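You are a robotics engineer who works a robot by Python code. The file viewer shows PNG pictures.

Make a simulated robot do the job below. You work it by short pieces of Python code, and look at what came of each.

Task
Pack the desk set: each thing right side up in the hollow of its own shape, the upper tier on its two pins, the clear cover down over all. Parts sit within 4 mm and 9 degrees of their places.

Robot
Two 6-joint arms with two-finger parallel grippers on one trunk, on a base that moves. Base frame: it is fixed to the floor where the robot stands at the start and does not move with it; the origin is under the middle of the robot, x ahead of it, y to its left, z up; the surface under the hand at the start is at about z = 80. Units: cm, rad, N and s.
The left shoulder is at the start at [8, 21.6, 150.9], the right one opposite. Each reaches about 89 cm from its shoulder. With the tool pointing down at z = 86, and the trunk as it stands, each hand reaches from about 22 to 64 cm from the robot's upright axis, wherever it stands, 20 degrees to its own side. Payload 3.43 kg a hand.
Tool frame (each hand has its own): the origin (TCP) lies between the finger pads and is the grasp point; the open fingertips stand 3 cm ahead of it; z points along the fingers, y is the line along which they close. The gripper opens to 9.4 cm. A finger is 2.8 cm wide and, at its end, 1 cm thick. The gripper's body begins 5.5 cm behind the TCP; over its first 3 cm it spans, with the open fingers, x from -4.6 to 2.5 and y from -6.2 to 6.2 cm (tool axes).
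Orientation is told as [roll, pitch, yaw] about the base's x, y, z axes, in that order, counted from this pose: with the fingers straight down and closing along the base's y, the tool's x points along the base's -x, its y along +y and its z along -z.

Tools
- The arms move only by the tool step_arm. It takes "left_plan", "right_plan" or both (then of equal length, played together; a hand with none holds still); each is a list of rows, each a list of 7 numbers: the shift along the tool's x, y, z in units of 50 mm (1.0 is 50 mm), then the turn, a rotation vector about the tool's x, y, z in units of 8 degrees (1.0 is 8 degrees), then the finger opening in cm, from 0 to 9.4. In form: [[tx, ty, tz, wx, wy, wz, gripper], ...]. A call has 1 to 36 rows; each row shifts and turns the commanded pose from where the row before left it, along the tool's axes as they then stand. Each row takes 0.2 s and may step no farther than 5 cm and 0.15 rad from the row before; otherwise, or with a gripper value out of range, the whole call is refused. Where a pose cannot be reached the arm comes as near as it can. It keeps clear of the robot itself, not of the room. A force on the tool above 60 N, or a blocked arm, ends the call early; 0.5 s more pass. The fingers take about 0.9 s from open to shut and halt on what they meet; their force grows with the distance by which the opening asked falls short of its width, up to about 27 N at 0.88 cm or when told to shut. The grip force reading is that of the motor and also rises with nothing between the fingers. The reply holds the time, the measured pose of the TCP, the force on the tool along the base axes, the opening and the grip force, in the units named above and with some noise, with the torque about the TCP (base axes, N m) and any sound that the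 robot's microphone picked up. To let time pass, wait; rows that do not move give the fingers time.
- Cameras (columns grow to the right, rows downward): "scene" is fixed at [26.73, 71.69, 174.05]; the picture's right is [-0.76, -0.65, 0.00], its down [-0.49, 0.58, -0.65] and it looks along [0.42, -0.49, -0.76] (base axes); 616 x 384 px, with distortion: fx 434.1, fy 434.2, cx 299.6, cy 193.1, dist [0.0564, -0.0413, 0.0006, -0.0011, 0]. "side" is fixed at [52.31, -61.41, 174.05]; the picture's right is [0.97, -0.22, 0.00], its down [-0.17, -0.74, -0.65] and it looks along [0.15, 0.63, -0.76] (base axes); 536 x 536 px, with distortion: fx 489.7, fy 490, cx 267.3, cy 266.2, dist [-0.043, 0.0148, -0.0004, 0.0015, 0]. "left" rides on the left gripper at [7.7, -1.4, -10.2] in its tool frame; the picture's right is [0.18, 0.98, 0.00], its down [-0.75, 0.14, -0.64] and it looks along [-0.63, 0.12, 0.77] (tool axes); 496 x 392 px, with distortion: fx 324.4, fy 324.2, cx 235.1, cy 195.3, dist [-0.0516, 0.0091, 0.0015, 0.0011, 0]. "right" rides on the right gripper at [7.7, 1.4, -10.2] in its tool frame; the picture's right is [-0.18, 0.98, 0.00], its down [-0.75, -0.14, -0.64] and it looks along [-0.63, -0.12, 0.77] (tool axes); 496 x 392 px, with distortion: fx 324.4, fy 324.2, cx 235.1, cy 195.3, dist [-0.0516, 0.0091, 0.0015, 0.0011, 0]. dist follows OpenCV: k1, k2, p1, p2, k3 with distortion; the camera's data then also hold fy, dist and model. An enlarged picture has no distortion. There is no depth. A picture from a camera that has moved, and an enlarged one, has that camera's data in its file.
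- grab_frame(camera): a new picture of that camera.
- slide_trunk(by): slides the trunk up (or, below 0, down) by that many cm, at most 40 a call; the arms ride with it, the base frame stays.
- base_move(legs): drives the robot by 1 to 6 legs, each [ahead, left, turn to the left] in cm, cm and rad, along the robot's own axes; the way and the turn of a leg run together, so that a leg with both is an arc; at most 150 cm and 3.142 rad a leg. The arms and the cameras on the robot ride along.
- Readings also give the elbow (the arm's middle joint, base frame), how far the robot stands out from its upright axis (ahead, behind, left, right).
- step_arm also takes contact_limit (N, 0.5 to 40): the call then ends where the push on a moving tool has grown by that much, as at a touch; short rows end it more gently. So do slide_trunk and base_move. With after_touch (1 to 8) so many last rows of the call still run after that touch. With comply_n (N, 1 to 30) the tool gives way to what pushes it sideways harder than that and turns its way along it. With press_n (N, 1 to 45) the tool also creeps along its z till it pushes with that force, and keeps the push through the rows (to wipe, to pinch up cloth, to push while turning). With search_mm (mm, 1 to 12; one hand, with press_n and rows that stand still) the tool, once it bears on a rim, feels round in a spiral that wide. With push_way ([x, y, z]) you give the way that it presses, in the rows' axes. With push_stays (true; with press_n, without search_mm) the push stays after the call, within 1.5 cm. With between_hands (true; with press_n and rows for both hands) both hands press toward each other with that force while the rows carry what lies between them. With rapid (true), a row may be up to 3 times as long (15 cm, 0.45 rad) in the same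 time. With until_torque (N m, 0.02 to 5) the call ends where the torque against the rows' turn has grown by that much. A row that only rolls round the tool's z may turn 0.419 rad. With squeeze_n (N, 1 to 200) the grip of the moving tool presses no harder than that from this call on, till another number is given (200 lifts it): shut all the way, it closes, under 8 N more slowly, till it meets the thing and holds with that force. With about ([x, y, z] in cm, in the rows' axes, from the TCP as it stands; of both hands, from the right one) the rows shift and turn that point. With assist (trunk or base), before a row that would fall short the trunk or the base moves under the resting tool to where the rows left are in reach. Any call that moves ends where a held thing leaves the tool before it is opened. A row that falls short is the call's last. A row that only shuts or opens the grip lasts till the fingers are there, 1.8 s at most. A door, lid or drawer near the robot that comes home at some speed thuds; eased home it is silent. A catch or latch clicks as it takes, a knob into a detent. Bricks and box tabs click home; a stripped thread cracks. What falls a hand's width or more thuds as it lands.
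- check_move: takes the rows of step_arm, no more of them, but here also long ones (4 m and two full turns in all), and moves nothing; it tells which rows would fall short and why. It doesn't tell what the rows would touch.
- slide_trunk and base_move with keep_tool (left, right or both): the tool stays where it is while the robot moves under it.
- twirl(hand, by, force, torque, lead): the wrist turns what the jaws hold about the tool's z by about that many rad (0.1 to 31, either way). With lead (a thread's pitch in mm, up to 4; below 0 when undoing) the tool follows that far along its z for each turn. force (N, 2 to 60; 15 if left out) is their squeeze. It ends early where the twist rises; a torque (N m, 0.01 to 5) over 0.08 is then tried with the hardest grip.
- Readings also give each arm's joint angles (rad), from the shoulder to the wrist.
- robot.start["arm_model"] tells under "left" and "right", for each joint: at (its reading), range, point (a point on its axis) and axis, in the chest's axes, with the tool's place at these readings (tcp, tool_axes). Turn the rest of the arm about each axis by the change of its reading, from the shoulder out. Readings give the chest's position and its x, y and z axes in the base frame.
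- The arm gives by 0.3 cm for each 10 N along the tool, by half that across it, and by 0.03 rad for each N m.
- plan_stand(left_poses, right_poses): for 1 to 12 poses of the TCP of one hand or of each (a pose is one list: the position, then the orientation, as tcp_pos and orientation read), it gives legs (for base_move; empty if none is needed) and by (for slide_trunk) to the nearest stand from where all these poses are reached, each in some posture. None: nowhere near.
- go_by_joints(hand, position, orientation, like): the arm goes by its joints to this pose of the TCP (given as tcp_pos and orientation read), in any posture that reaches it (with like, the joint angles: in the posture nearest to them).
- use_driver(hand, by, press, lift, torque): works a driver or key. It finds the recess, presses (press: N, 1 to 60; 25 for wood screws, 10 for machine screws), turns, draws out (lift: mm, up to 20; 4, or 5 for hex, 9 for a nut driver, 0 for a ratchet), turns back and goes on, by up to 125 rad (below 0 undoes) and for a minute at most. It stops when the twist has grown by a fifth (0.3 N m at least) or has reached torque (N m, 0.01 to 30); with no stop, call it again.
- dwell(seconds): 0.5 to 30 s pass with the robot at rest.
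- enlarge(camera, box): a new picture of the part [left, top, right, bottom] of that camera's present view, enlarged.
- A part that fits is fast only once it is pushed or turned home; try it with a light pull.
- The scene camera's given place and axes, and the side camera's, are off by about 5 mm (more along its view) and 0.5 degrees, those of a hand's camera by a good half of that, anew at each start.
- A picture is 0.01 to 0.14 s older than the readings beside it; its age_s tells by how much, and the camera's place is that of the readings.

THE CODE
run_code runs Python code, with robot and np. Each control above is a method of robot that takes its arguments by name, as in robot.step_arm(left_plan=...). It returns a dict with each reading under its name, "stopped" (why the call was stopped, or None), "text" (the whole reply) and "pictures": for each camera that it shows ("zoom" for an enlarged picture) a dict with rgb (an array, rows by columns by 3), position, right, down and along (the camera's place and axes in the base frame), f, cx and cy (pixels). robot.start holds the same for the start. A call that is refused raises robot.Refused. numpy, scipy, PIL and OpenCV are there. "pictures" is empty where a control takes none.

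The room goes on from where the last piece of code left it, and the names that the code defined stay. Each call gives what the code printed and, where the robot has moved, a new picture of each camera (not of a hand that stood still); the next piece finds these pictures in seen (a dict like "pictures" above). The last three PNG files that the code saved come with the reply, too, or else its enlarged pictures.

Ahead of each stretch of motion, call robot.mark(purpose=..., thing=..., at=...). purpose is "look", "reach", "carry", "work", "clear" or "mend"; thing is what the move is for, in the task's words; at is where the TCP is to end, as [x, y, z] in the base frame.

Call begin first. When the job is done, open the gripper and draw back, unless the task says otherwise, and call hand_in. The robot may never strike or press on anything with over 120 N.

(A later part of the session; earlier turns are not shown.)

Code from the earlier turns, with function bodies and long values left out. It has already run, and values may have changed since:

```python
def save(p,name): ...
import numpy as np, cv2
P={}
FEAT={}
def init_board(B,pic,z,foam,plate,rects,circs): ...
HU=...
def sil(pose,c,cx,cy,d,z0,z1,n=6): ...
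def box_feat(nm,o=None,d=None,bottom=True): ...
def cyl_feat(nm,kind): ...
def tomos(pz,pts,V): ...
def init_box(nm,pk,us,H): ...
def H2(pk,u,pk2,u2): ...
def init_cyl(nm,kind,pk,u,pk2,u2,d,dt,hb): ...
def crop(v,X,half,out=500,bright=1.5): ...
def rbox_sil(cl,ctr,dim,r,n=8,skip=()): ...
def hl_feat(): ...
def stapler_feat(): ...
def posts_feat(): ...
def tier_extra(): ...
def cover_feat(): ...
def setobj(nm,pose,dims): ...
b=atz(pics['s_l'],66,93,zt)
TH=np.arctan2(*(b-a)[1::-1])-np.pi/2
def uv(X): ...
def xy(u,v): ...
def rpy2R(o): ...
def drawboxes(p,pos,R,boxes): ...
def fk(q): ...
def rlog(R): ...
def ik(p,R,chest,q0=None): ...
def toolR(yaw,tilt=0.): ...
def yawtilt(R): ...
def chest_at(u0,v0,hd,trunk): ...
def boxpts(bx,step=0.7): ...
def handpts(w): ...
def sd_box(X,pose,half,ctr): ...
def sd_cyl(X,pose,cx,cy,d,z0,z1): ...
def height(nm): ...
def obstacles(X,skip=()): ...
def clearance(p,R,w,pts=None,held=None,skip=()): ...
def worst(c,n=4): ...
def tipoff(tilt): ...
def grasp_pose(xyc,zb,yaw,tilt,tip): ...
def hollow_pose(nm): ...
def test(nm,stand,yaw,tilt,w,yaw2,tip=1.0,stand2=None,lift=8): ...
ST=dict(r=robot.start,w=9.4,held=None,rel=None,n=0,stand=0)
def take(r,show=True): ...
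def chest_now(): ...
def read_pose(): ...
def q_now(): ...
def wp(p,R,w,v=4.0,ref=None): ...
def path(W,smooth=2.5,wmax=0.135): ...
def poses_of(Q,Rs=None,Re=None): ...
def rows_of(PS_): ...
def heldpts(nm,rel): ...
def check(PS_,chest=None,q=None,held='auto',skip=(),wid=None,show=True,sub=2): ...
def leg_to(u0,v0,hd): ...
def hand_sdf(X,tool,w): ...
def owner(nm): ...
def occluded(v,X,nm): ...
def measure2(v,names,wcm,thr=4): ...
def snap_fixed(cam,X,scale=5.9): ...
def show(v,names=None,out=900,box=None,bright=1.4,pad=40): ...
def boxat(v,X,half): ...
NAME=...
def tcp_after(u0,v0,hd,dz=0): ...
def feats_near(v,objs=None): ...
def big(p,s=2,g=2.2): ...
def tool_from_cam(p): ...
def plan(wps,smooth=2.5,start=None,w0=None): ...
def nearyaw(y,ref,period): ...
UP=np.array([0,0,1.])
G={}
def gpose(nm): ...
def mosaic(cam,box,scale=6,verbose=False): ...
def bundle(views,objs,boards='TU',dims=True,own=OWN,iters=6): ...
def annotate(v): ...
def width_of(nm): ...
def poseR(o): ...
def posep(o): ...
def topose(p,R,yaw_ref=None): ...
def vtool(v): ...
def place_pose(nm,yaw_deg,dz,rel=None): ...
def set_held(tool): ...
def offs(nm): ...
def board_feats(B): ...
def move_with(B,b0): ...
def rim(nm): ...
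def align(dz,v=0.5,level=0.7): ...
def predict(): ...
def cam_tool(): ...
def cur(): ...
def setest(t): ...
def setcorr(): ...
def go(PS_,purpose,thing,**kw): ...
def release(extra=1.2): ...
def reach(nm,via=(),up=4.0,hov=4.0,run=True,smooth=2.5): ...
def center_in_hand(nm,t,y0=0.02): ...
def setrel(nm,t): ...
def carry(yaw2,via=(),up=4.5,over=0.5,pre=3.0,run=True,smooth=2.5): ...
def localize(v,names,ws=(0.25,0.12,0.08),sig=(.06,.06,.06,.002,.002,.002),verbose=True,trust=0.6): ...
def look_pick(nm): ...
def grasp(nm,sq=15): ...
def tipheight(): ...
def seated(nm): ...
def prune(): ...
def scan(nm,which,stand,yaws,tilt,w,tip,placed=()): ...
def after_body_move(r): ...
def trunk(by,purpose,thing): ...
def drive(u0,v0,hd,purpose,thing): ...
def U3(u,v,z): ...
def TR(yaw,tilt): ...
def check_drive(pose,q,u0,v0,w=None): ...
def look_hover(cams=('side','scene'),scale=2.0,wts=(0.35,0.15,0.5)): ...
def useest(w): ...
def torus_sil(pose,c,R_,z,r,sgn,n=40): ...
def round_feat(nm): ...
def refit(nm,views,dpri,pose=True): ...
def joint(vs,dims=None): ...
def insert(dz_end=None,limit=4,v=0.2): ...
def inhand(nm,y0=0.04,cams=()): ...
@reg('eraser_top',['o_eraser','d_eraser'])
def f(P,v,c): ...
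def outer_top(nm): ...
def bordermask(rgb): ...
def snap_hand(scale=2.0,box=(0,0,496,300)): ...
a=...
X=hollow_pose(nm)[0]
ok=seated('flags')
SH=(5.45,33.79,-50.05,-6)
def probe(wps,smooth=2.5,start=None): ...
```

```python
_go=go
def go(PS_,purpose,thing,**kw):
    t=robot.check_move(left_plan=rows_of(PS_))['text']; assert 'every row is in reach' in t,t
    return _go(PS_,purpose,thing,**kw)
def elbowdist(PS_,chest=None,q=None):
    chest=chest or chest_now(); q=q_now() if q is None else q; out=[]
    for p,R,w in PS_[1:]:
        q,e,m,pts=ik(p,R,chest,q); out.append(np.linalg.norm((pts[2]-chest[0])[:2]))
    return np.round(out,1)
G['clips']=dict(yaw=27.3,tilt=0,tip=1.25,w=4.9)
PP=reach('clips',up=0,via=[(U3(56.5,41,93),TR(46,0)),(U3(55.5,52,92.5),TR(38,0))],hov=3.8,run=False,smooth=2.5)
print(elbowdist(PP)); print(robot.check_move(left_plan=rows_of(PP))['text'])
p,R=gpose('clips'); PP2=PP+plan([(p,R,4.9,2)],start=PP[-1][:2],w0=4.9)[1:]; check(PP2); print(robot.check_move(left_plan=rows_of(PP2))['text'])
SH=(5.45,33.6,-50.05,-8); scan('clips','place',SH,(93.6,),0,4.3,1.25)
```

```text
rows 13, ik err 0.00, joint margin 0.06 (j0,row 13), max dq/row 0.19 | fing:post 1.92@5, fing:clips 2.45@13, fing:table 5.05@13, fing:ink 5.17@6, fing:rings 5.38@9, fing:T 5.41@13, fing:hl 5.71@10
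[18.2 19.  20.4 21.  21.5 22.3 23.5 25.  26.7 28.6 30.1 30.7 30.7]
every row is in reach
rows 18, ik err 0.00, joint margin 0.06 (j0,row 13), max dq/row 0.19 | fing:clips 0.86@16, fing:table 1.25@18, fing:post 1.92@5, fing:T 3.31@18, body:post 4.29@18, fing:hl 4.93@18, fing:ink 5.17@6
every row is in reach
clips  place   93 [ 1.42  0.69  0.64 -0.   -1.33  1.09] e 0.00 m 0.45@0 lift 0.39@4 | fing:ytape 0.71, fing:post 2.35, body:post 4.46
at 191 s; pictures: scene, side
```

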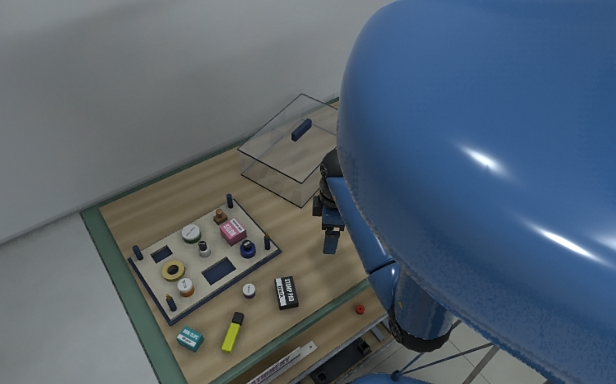

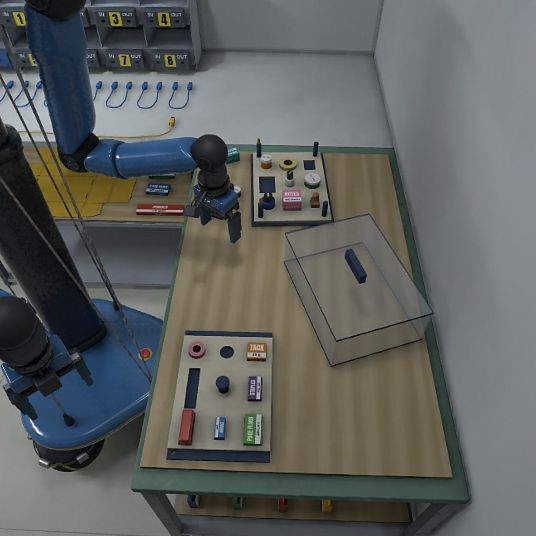

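```python
reach('clips',up=0,via=[(U3(56.5,41,93.5),TR(46,0)),(U3(55.3,52,93.2),TR(38,0))],hov=3.8,smooth=2.5)
v=look_pick('clips')
```

```text
rows 13, ik err 0.00, joint margin 0.06 (j0,row 13), max dq/row 0.19 | fing:post 2.35@5, fing:clips 2.45@13, fing:table 5.05@13, fing:T 5.41@13, fing:rings 5.70@9, fing:ink 5.72@6, fing:hl 5.88@10
t 194.1 ok F [0.1, 0.1, 0.3] M [0.02, -0.01, 0.01] w 4.97 grip 0.0 chest z 142.68 q [ 1.812  0.143  1.609  0.002 -1.745 -0.454]
   cam-est [0.02 0.31 0.12] [ 0.001 -0.007  0.005]  read-est [-0.02  0.29 -0.03]
n 120 median |r| 0.66 frac>3 0.133 it 6
vis-est [-0.151  0.173  0.068] [ 0.004 -0.007  0.004] own [-0.07  -0.213 -0.104  0.002 -0.001 -0.002]
thing vs map [-0.     0.002  0.001] pts 50
at 194 s; pictures: scene, left, side, b.png
```

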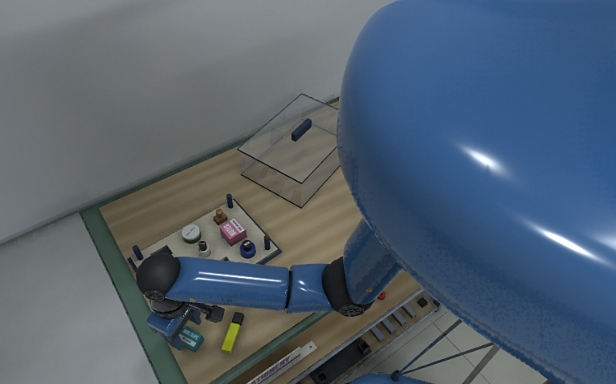

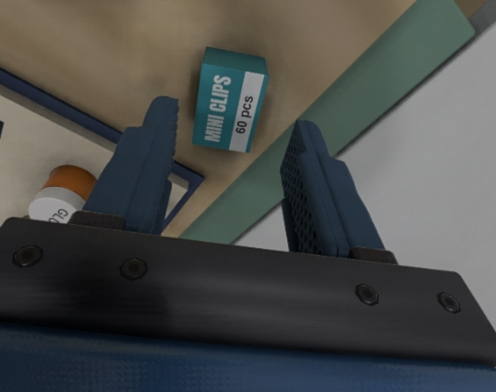

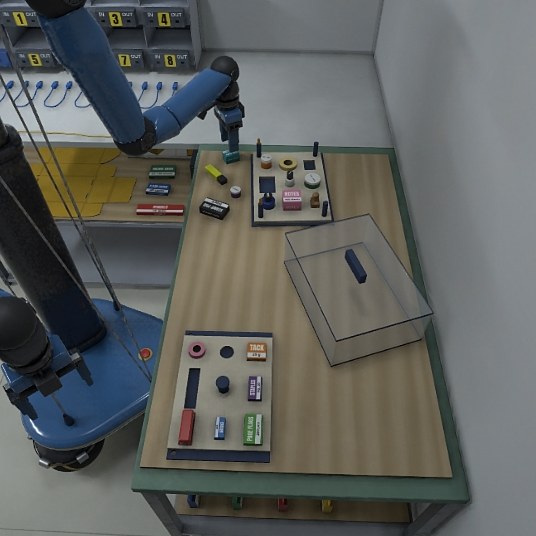

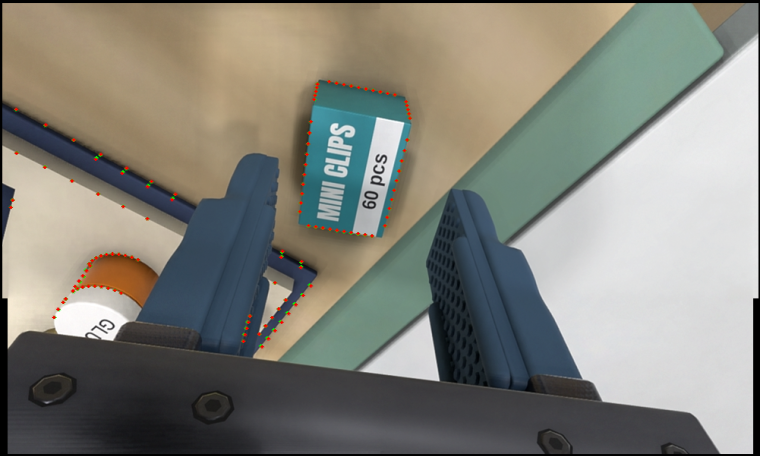

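```python
grasp('clips'); vg=inhand('clips',cams=('side','scene'))
PP=carry(93.6,up=5.5,via=[(U3(60,66.5,93.6),TR(52,0))],pre=4.5,over=0.55,run=False,smooth=3.0)
```

```text
rows 5, ik err 0.00, joint margin 0.06 (j0,row 1), max dq/row 0.05 | fing:clips 0.79@3, fing:table 1.25@5, fing:T 3.31@5, body:post 4.29@5, fing:hl 4.93@5, fing:post 5.38@5, fing:glue 6.33@5
t 196.7 ok F [0.1, -1.5, 0.9] M [-0.01, 0.01, 0.03] w 3.12 grip 12.6 chest z 142.68 q [ 1.805  0.148  1.482  0.    -1.634 -0.454]
   cam-est [ 0.14  0.03 -0.01] [-0.005  0.002 -0.006]  read-est [0.18 0.14 0.06]
   expected width 3.19
n 117 median |r| 0.33 frac>3 0.06 it 4
vis-est [ 0.046 -0.025  0.023] [-0.004  0.002 -0.005]
moved [ 0.011  0.024 -0.003] dims [4.389 3.173 2.756] was [4.384 3.186 2.752] sd [0.006 0.006 0.003]
rel [0.012 0.072 4.273] yaw rel 0.0018
rows 18, ik err 0.00, joint margin 0.06 (j0,row 1), max dq/row 0.21 | held:table 0.13@1, held:T 0.55@18, fing:table 1.39@1, fing:ytape 1.51@18, held:post 1.66@15, fing:T 1.81@18, held:ytape 2.29@17
at 197 s; pictures: scene, left, side, a.png
```

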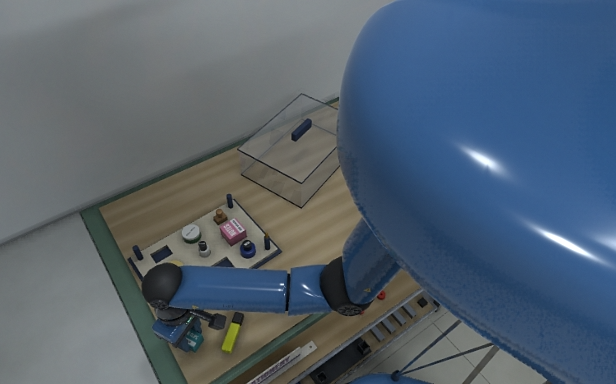

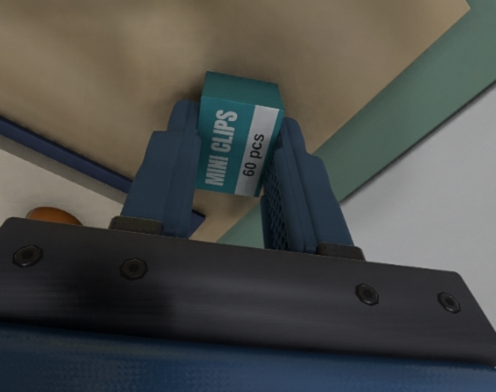

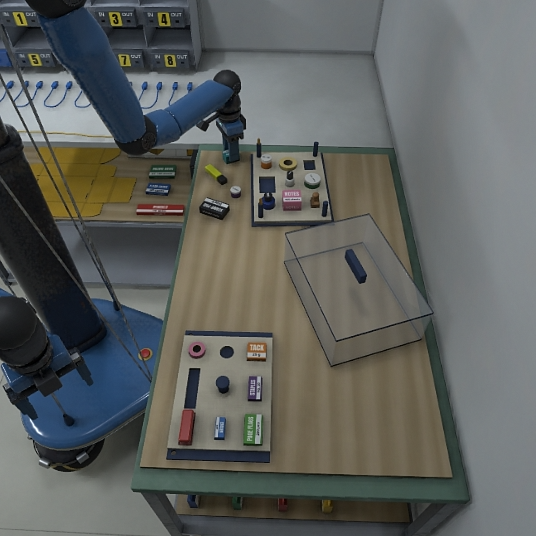

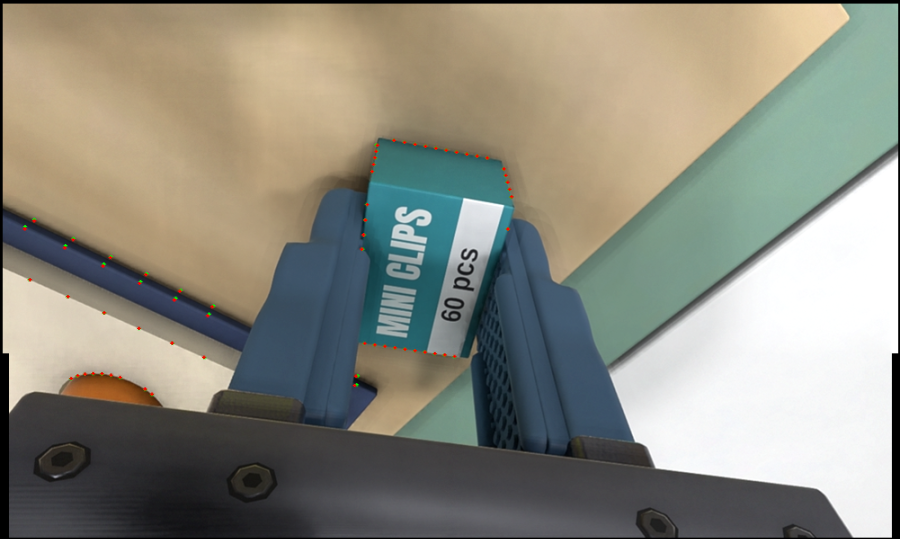

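```python
PP=carry(93.6,up=5.5,via=[(U3(60,66.5,93.3),TR(52,0))],pre=4.5,over=0.55,smooth=3.0)
vs=look_hover(); joint(vs)
```

```text
rows 18, ik err 0.00, joint margin 0.06 (j0,row 1), max dq/row 0.21 | held:table 0.13@1, held:T 0.55@18, fing:table 1.39@1, fing:ytape 1.51@18, held:post 1.66@15, fing:T 1.81@18, held:ytape 2.29@17
t 200.7 ok F [0.4, 0.1, -0.2] M [0.01, 0.0, 0.0] w 3.12 grip 12.9 chest z 142.68 q [ 1.421  0.681  0.709 -0.002 -1.386  1.087]
   cam-est [ 0.15  0.01 -0.09] [ 0.005 -0.     0.001]  read-est [ 0.25  0.1  -0.34]
board moved [ 0.003 -0.001 -0.001] vis-est [ 0.143 -0.024 -0.116] [ 0.006 -0.001 -0.001] own [ 0.026 -0.052 -0.004  0.001  0.002 -0.001] pts [97, 241, 159]
by grasp   [0.135 0.034 1.322] 4.8425001225815834e-05 [ 0.    -0.006]
hand cam   [0.141 0.025 1.328] 0.001855838062476689 [0.    0.005]
all cams   [0.138 0.021 1.35 ] 0.00033832536442135464 [ 0.002 -0.002] [41, 33, 17]
rel [0.019 0.07  4.258] yaw rel 0.0023
agree True used [0.138 0.026 1.337] 0.000464487142011194 [ 0.001 -0.003]
n 589 median |r| 0.28 frac>3 0.008 it 2
tool shift [-0.004 -0.     0.004] own [ 0.035 -0.047 -0.007  0.001  0.002 -0.001] dims [4.379 3.163 2.761] sd [0.009 0.007 0.003 0.01  0.003 0.003]
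rel [0.028 0.068 4.244] yaw rel 0.0036
joint [0.137 0.016 1.355] 0.0016564956565003897 [ 0.002 -0.002]
at 201 s; pictures: scene, left, side, b.png, c.png, a.png
```

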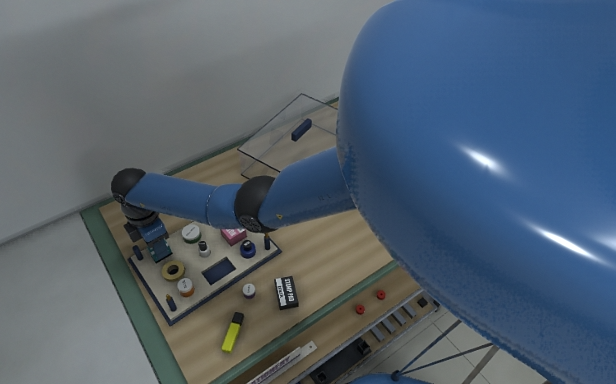

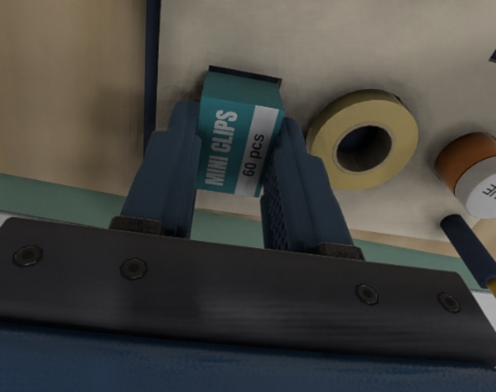

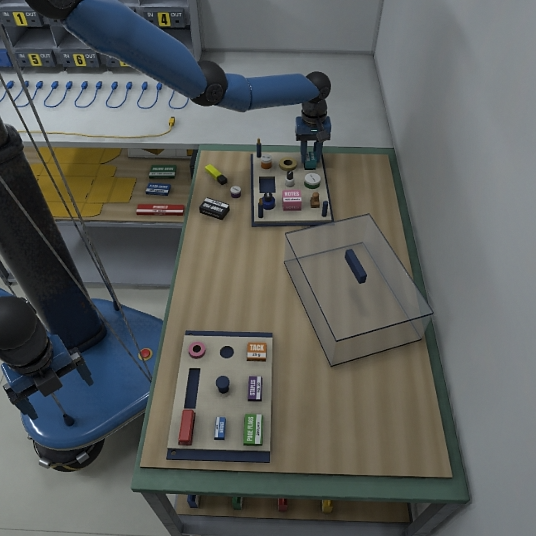

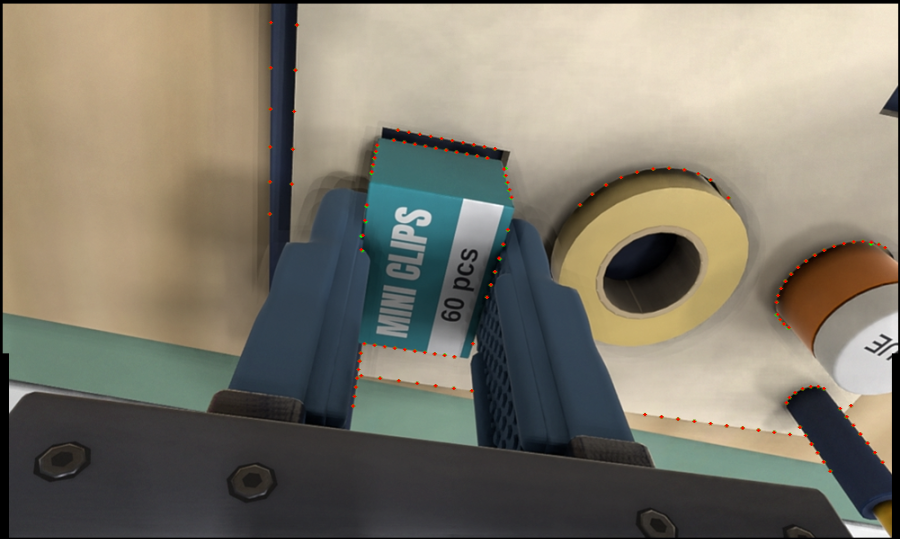

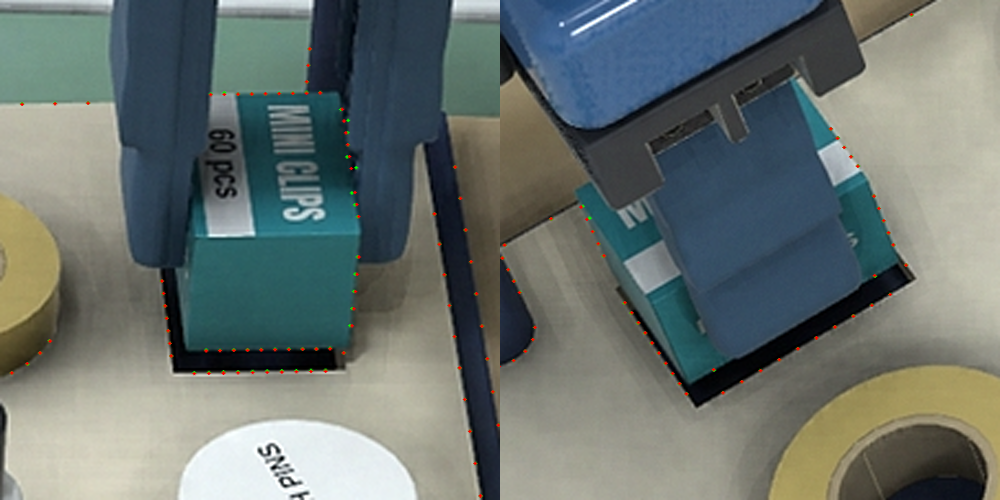

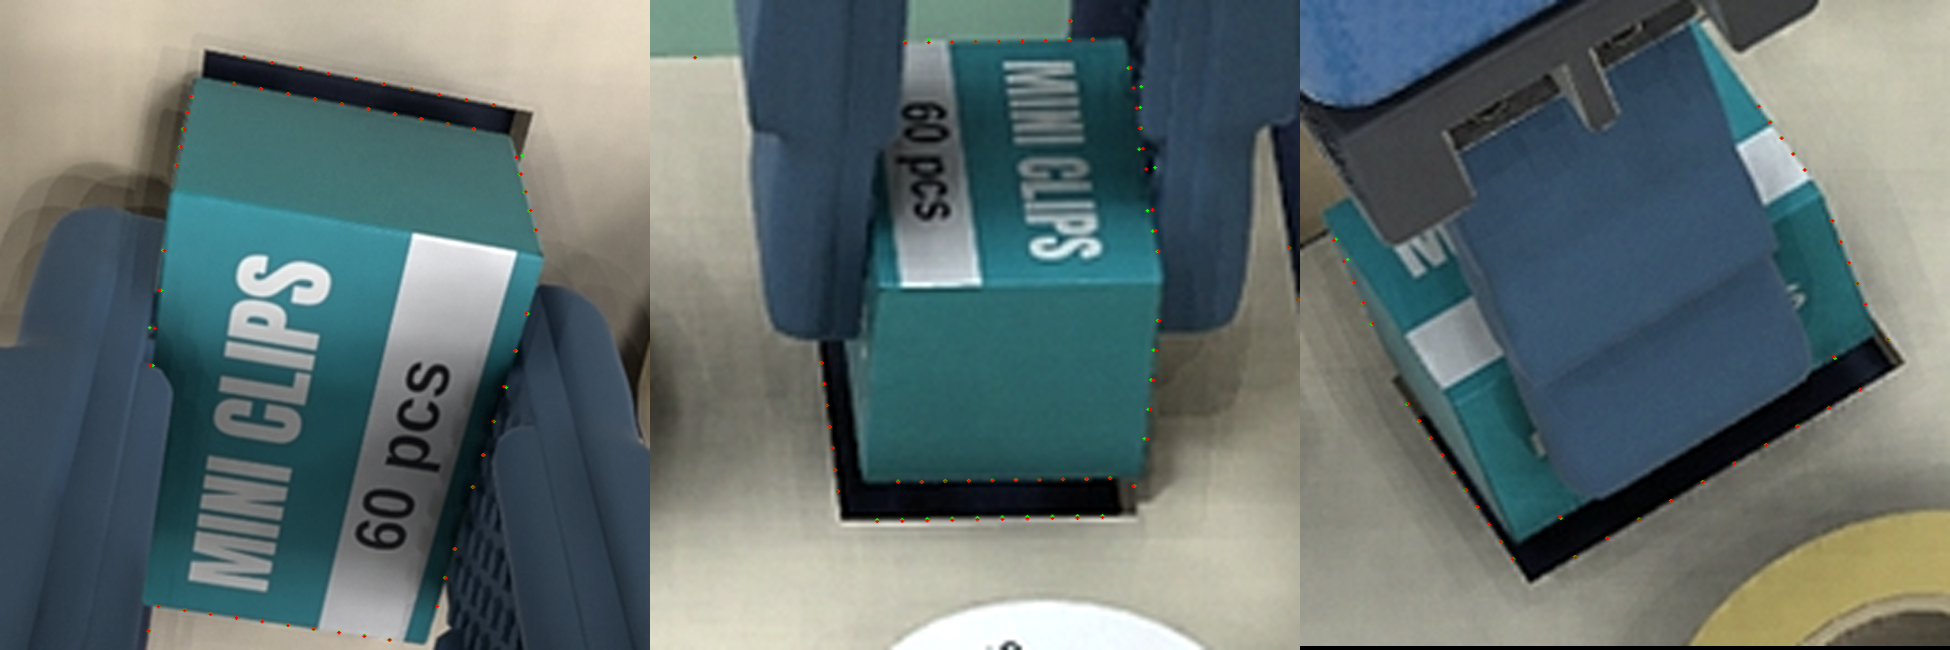

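```python
r=insert(); ok=seated('clips'); print(ok)
assert ok and not r['stopped']
release(1.1)
G['hl']=dict(yaw=130.5,tilt=0,tip=0.78,w=3.9)
reach('hl',up=5.5,via=[(U3(60,67,91.8),TR(115,0))],hov=3.4,smooth=3.0)
v=look_pick('hl')
```

```text
t 202.8 ok F [0.0, 0.6, 0.8] M [0.01, 0.0, -0.02] w 3.12 grip 13.3 chest z 142.68 q [ 1.421  0.703  0.62   0.    -1.321  1.086]
   cam-est [ 0.01  0.07 -0.11] [-0.     0.002  0.003]  read-est [0.18 0.09 0.02]
   now off [-0.   -0.    0.02] yaw 0.0000 tilt [ 0.001 -0.001] over rim -0.87
by grasp [0.02  0.017 0.012] 0.0018 [ 0.001 -0.001]
hand cam [0.037 0.004 0.019] 0.0045 [-0.008  0.008]
True
t 203.6 ok F [-1.0, 0.0, -0.9] M [-0.01, -0.01, 0.0] w 4.22 grip 0.0 chest z 142.68 q [ 1.421  0.705  0.618  0.    -1.321  1.086]
   cam-est [ 0.11 -0.04 -0.15] [-0.     0.002  0.   ]  read-est [ 0.2   0.24 -0.11]
rows 13, ik err 0.00, joint margin 0.12 (j0,row 13), max dq/row 0.20 | fing:clips 0.46@1, fing:T 0.48@1, fing:ytape 0.83@1, fing:table 1.88@1, fing:post 2.32@2, fing:hl 2.54@13, fing:glue 2.99@8
t 206.6 ok F [0.1, 0.8, 0.6] M [0.01, 0.01, 0.05] w 3.92 grip 0.1 chest z 142.68 q [ 1.747 -0.098  1.857  0.003 -1.765  1.408]
   cam-est [ 0.11 -0.1  -0.01] [-0.005  0.003  0.005]  read-est [0.12 0.2  0.05]
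n 57 median |r| 0.64 frac>3 0.035 it 3
vis-est [ 0.054 -0.017  0.002] [-0.004  0.001  0.001] own [ 0.041  0.087  0.054 -0.001  0.004 -0.001]
thing vs map [ 0.009 -0.001  0.003] pts 54
at 207 s; pictures: scene, left, side, a.png, b.png
```

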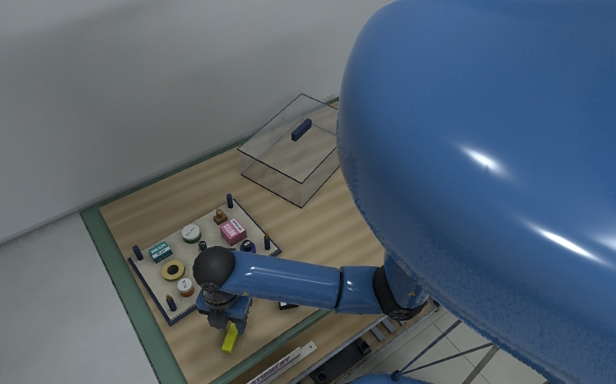

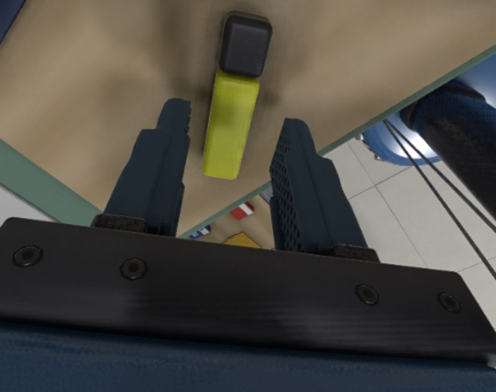

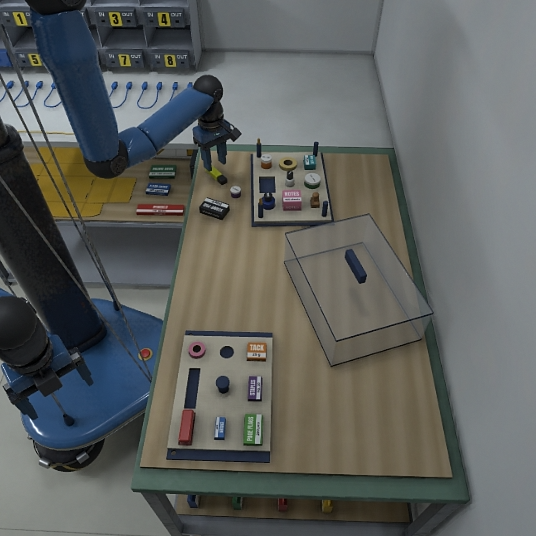

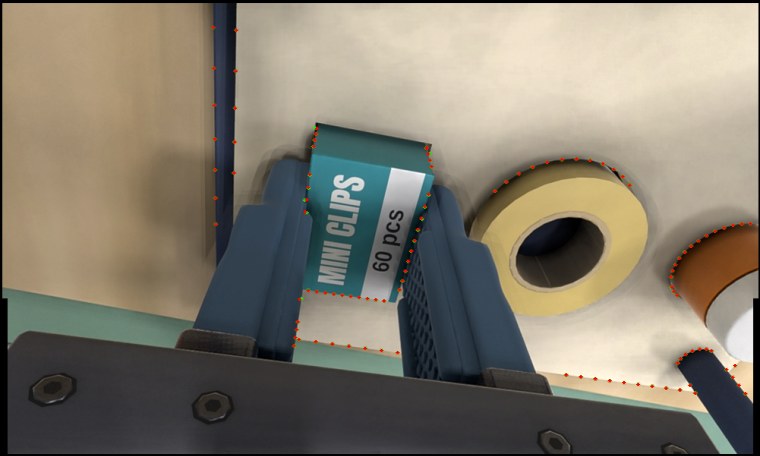

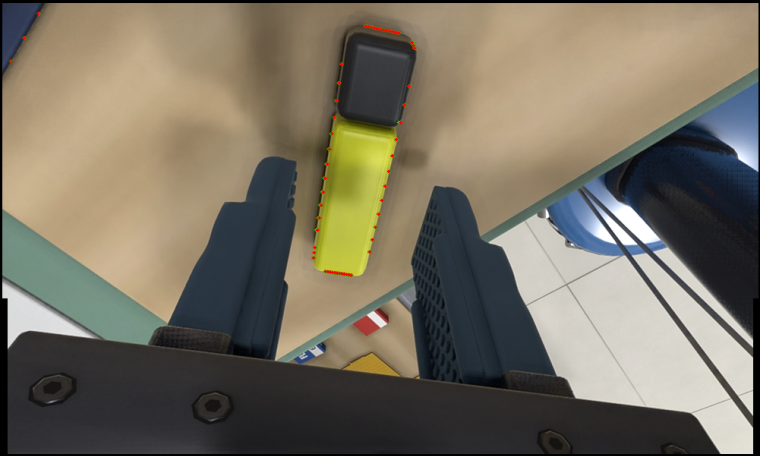

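```python
import inspect
grasp('hl'); vg=inhand('hl',cams=('side','scene'))
print(uv(cur()[0]))
```

```text
rows 5, ik err 0.00, joint margin 0.12 (j0,row 1), max dq/row 0.04 | fing:table 0.78@5, fing:hl 0.86@3, fing:T 6.75@5, fing:rings 7.35@5, body:hl 7.49@5, fing:pad 7.97@5, body:post 8.97@5
t 209.3 ok F [-0.3, 0.0, -0.6] M [0.0, -0.02, -0.02] w 2.11 grip 13.0 chest z 142.68 q [ 1.749 -0.098  1.752  0.002 -1.66   1.405]
   cam-est [0.18 0.13 0.05] [-0.005  0.002  0.001]  read-est [0.14 0.13 0.14]
   expected width 2.17
n 96 median |r| 0.57 frac>3 0.052 it 5
vis-est [ 0.074  0.076 -0.037] [-0.004  0.001 -0.   ]
moved [ 0.058 -0.024  0.005] dims [8.773 2.171 1.791 0.424] was [8.778 2.168 1.789 0.42 ] sd [0.009 0.009 0.003]
rel [0.072 0.047 3.743] yaw rel 0.0055
[47.686 65.613]
at 209 s; pictures: scene, left, side, a.png
```

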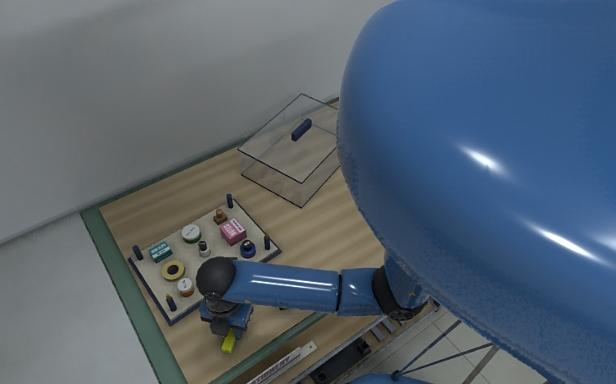

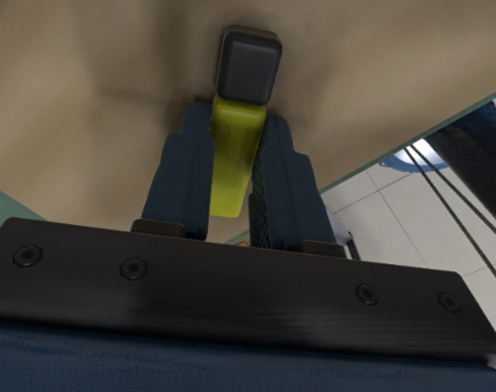

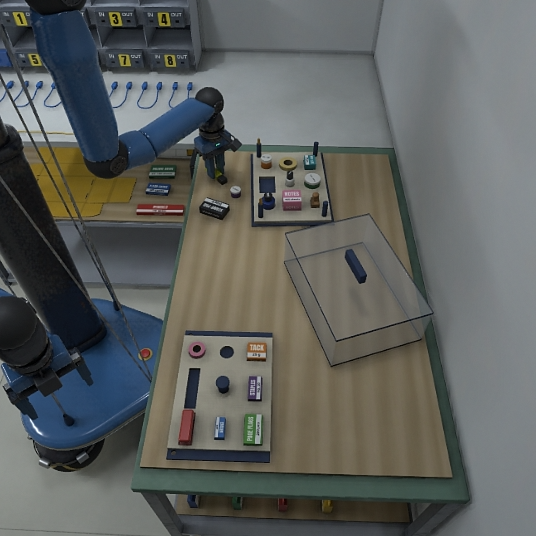

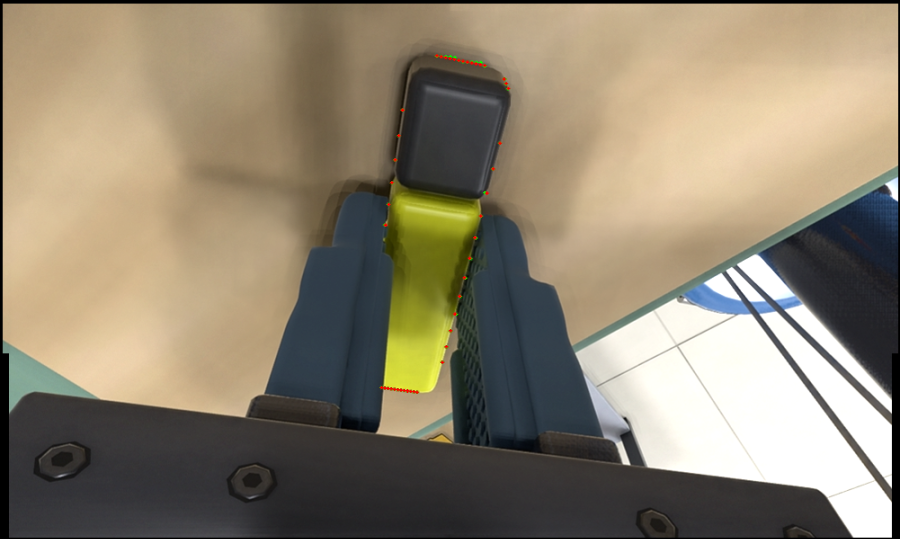

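```python
p,R=place_pose('hl',90.3,rim('hl')+0.55); print(uv(p),p[2])
for via in ([(U3(53,52,91),TR(122,0)),(U3(57,38,91),TR(112,0)),(U3(56,20,90.5),TR(100,0))],
            [(U3(53,52,90.5),TR(122,0)),(U3(57,40,90.5),TR(112,0)),(U3(57,28,90.5),TR(104,0)),(U3(53,12,90.5),TR(95,0))]):
    PP=carry(90.3,via=via,up=4.5,over=0.55,run=False)
    print(elbowdist(PP)); print(robot.check_move(left_plan=rows_of(PP))['text'][:300])
```

```text
[49.585 -2.013] 86.38701278230666
rows 24, ik err 0.00, joint margin 0.12 (j0,row 1), max dq/row 0.15 | held:table 0.18@1, held:U 0.55@24, fing:table 0.92@1, held:stapler 0.94@22, fing:U 1.28@24, held:ptape 2.35@21, fing:knob 2.40@23
[23.1 23.1 22.8 21.8 20.6 19.8 19.4 19.5 20.1 21.1 21.9 22.7 23.7 24.7 25.7 26.4 27.1 27.9 28.8 29.7 30.2 30.3 30.3 30.3]
every row is in reach
rows 24, ik err 0.00, joint margin 0.12 (j0,row 1), max dq/row 0.15 | held:table 0.18@1, held:U 0.55@24, fing:table 0.92@1, held:stapler 0.94@23, fing:U 1.28@24, held:ptape 2.37@21, fing:knob 2.40@23
[23.1 23.1 22.8 21.8 20.6 19.7 19.4 19.6 20.4 21.3 22.1 22.9 23.8 24.5 25.2 25.9 26.8 27.6 28.6 29.6 30.1 30.3 30.3 30.3]
every row is in reach
at 209 s; pictures: scene, side
```

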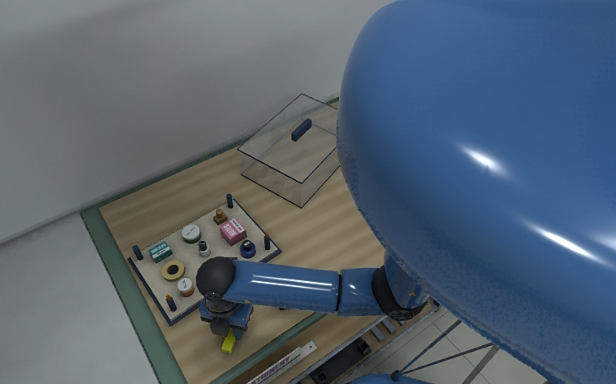

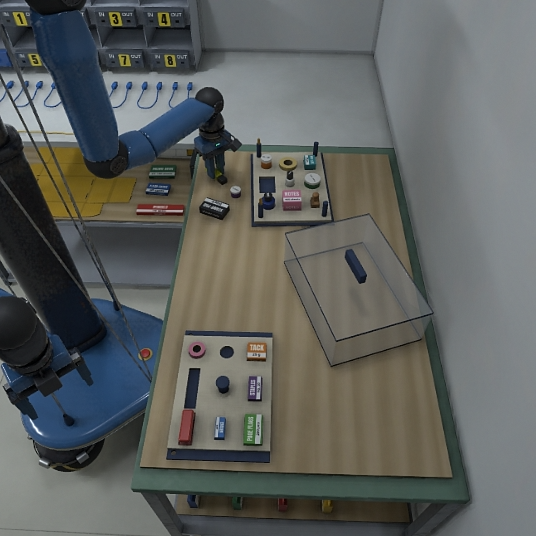

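```python
via=[(U3(53,52,91),TR(122,0)),(U3(57,38,91),TR(112,0)),(U3(56,20,90.5),TR(100,0))]
PP=carry(90.3,via=via,up=4.5,over=0.55)
vs=look_hover(cams=('side',)); joint(vs)
```

```text
rows 24, ik err 0.00, joint margin 0.12 (j0,row 1), max dq/row 0.15 | held:table 0.18@1, held:U 0.55@24, fing:table 0.92@1, held:stapler 0.94@22, fing:U 1.28@24, held:ptape 2.35@21, fing:knob 2.40@23
t 214.5 ok F [-0.2, -0.7, -0.8] M [0.01, 0.02, 0.0] w 2.11 grip 12.8 chest z 142.68 q [-0.218  0.382  1.185  0.005 -1.567  2.669]
   cam-est [-0.3  -0.1  -0.33] [0.002 0.003 0.005]  read-est [-0.09 -0.06 -0.17]
board moved [ 0.008 -0.007  0.   ] vis-est [-0.11  -0.184 -0.229] [0.001 0.    0.005] own [-0.173  0.02  -0.126 -0.001  0.002  0.002] pts [60, 91]
by grasp   [-0.072 -0.195  1.111] 0.004740840833084015 [ 0.001 -0.001]
hand cam   [-0.076 -0.195  1.096] 0.007592995428695959 [0.001 0.008]
all cams   [-0.076 -0.186  1.076] 0.00737092026615227 [-0.     0.004] [42, 0]
rel [0.068 0.05  3.763] yaw rel 0.0072
agree True used [-0.075 -0.19   1.091] 0.00648370373895979 [0.    0.003]
n 192 median |r| 0.19 frac>3 0.047 it 3
tool shift [ 0.003 -0.002  0.003] own [-0.184  0.017 -0.129 -0.     0.001  0.001] dims [8.772 2.175 1.79  0.423] sd [0.009 0.02  0.003 0.041 0.005 0.005]
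rel [0.061 0.052 3.783] yaw rel 0.0078
joint [-0.076 -0.184  1.074] 0.007278098216940032 [0.    0.003]
at 214 s; pictures: scene, left, side, b.png, c.png, a.png
```

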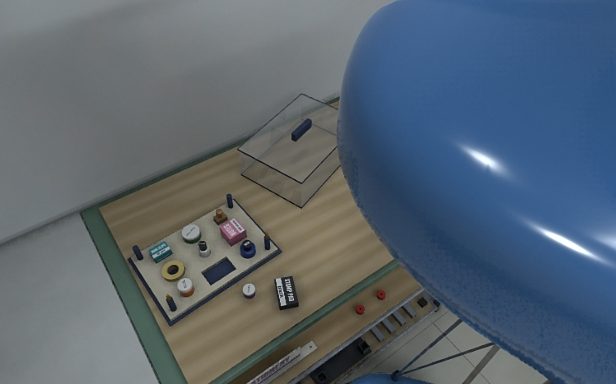

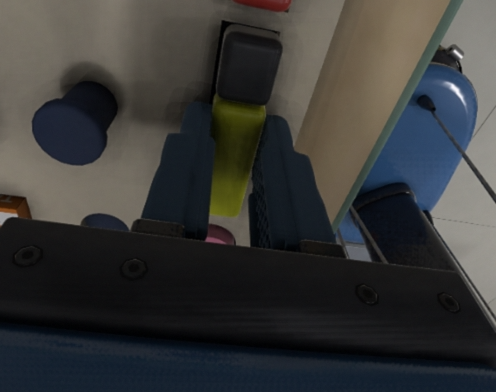

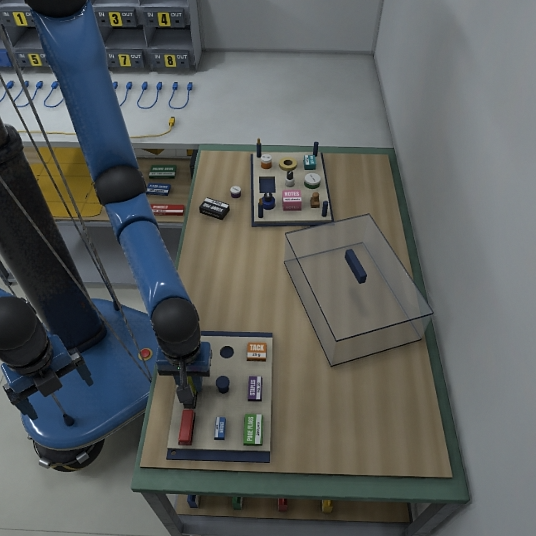

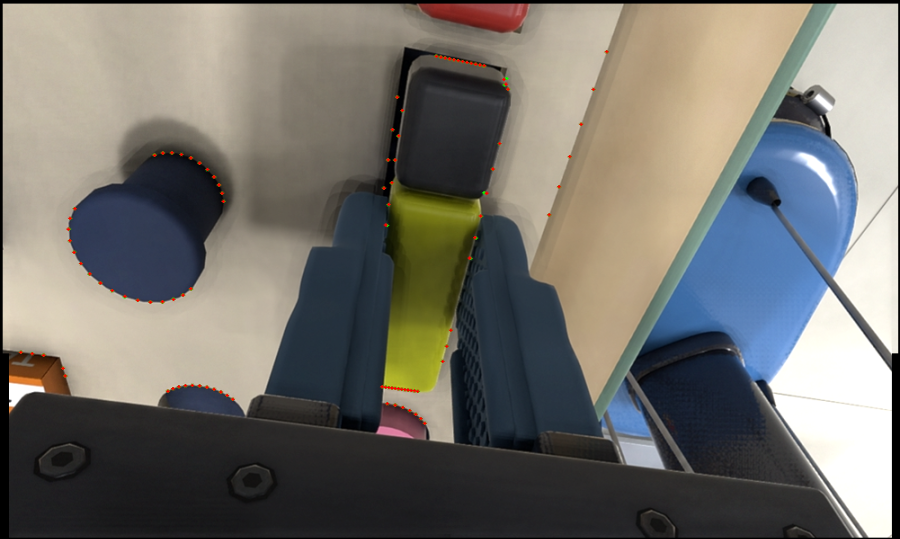

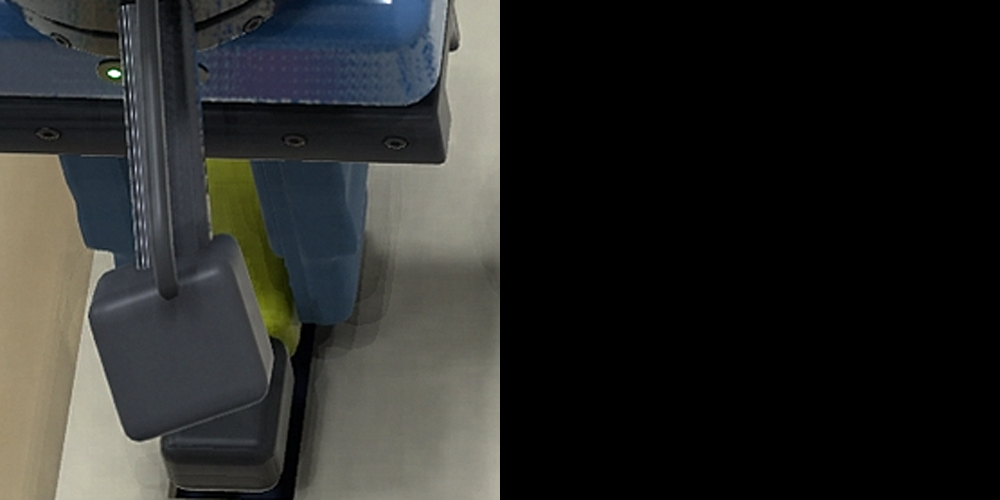

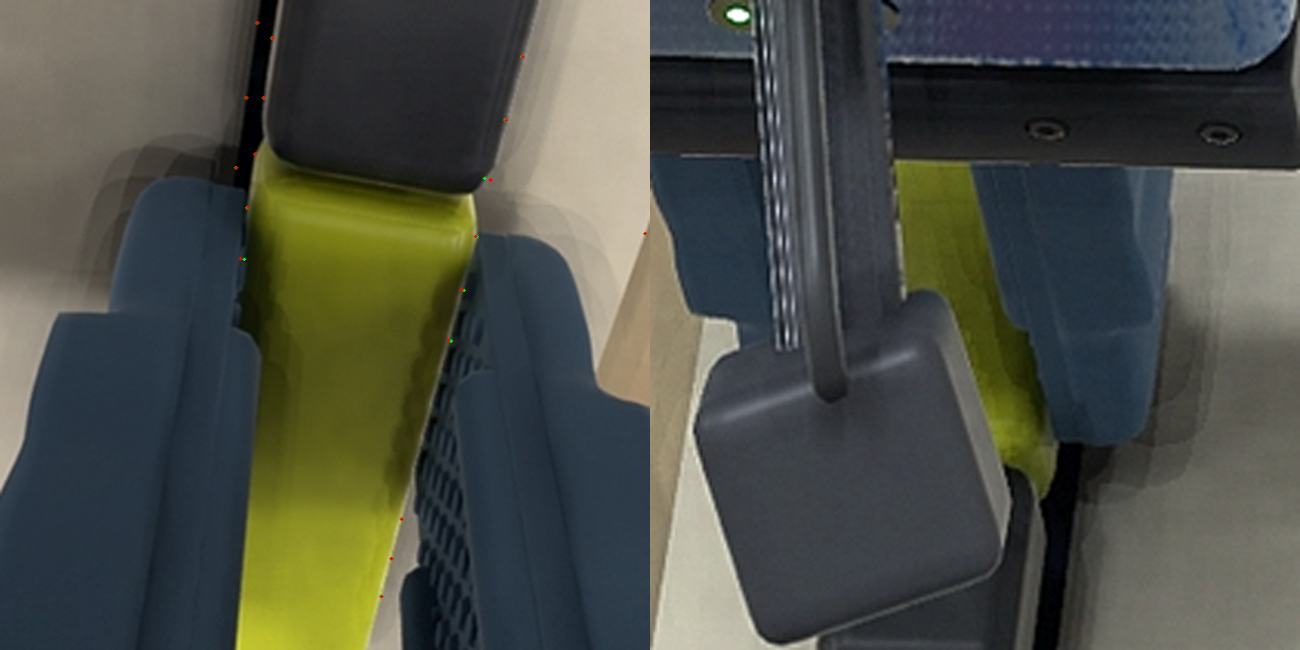

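```python
r=insert(); print(seated('hl'))
```

```text
t 216.0 STOPPED stopped in row 5 (left hand): the force on the tool changed by as much as was asked; the commanded pose now lies on the row's line, as far along as the tool got F [-0.5, 0.2, 0.4] M [0.0, 0.04, 0.0] w 2.11 grip 12.5 chest z 142.68 q [-0.213  0.379  1.18   0.005 -1.559  2.655]
  > stopped in row 5 (left hand): the force on the tool changed by as much as was asked; the commanded pose now lies on the row's line, as far along as the tool got
   cam-est [0.07 0.17 0.74] [-0.002 -0.    -0.001]  read-est [0.12 0.21 0.73]
   (estimate reset to the readings)
   now off [0.048 0.206 0.79 ] yaw -0.0014 tilt [-0.     0.003] over rim -0.00
by grasp [0.066 0.047 0.749] -0.0012 [-0.     0.004]
hand cam [0.06  0.041 0.762] -0.001 [0.004 0.006]
False
at 216 s; pictures: scene, left, side, a.png
```

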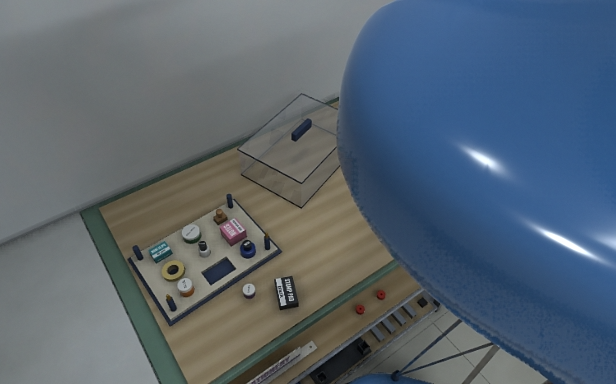

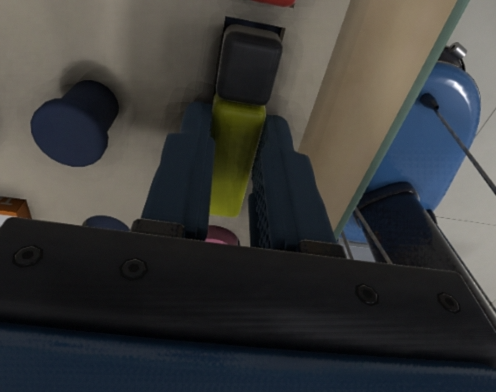

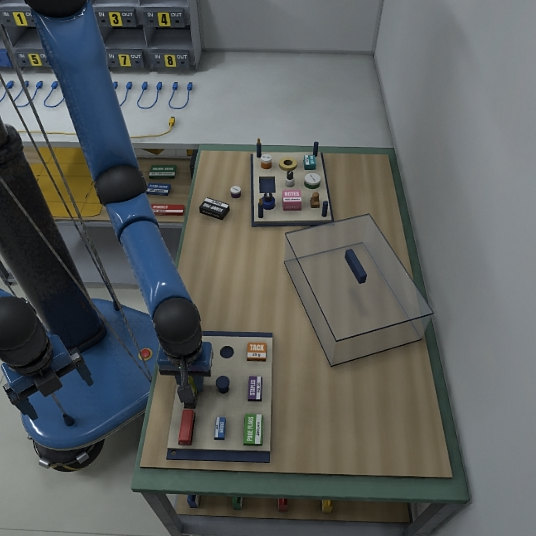

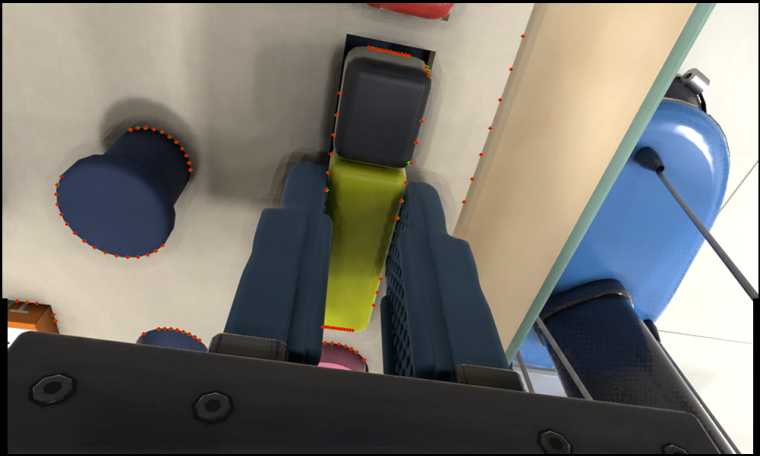

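```python
print(ST['r']['text'][:1500])
X,hy,B=hollow_pose('hl'); print(X,hy,B, HU['hl'], P['d_hl'])
print([k for k in P if 'hl' in k]); print({k:P[k] for k in P if 'hl' in k})
print([k for k in FEAT if 'hl' in k])
a=robot.enlarge(camera='left',box=[195,0,315,95])['pictures']['zoom']['rgb']
b=robot.enlarge(camera='side',box=[170,370,215,415])['pictures']['zoom']['rgb']
import cv2
def gam(x,g=0.55): return (255*(x/255.)**g).astype(np.uint8)
save(gam(a),'a.png'); save(gam(b),'b.png')
```

```text
t: 216.0
left_tcp_pos: [47.58, -14.36, 85.87]
left_orientation: [0.005, 0.001, 1.313]
left_ft_force: [-0.5, 0.2, 0.4]
left_moment: [0.0, 0.04, 0.0]
left_width: 2.11
left_grasp_force: 12.5
left_joint angles: [-0.213, 0.379, 0.0, 1.18, 0.005, -1.559, 2.655]
left_elbow: [40.68, 16.57, 110.45]
right_tcp_pos: [24.92, -16.97, 96.27]
right_orientation: [0.0, 0.0, -1.132]
right_ft_force: [-0.4, 0.0, 0.2]
right_moment: [0.02, 0.01, -0.01]
right_width: 9.42
right_grasp_force: 0.0
right_joint angles: [-0.274, 0.201, 0.0, 1.766, 0.0, -1.969, 0.274]
right_elbow: [4.54, 6.38, 108.11]
left joints allow a turn about the tool's z of: [5.585, -0.349]
trunk travel left (down, up): [-75.9, 8.1]
robot x, y, heading: [13.83, 30.66, -1.132]
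stands out: [64.9, 40.0, 37.8, 34.9]
chest position: [13.75, 30.91, 142.68]
chest axes: [[0.4265, -0.9045, -0.0002], [0.9045, 0.4265, 0.0], [0.0001, -0.0002, 1.0]]
stopped in row 5 (left hand): the force on the tool changed by as much as was asked; the commanded pose now lies on the row's line, as far along as the tool got
Traceback (most recent call last):
  File "code98", line 2, in <module>
    X,hy,B=hollow_pose('hl'); print(X,hy,B, HU['hl'], P['d_hl'])
                                            ~~^^^^^^
TypeError: list indices must be integers or slices, not str
at 216 s; pictures: none, as the robot has not moved
```

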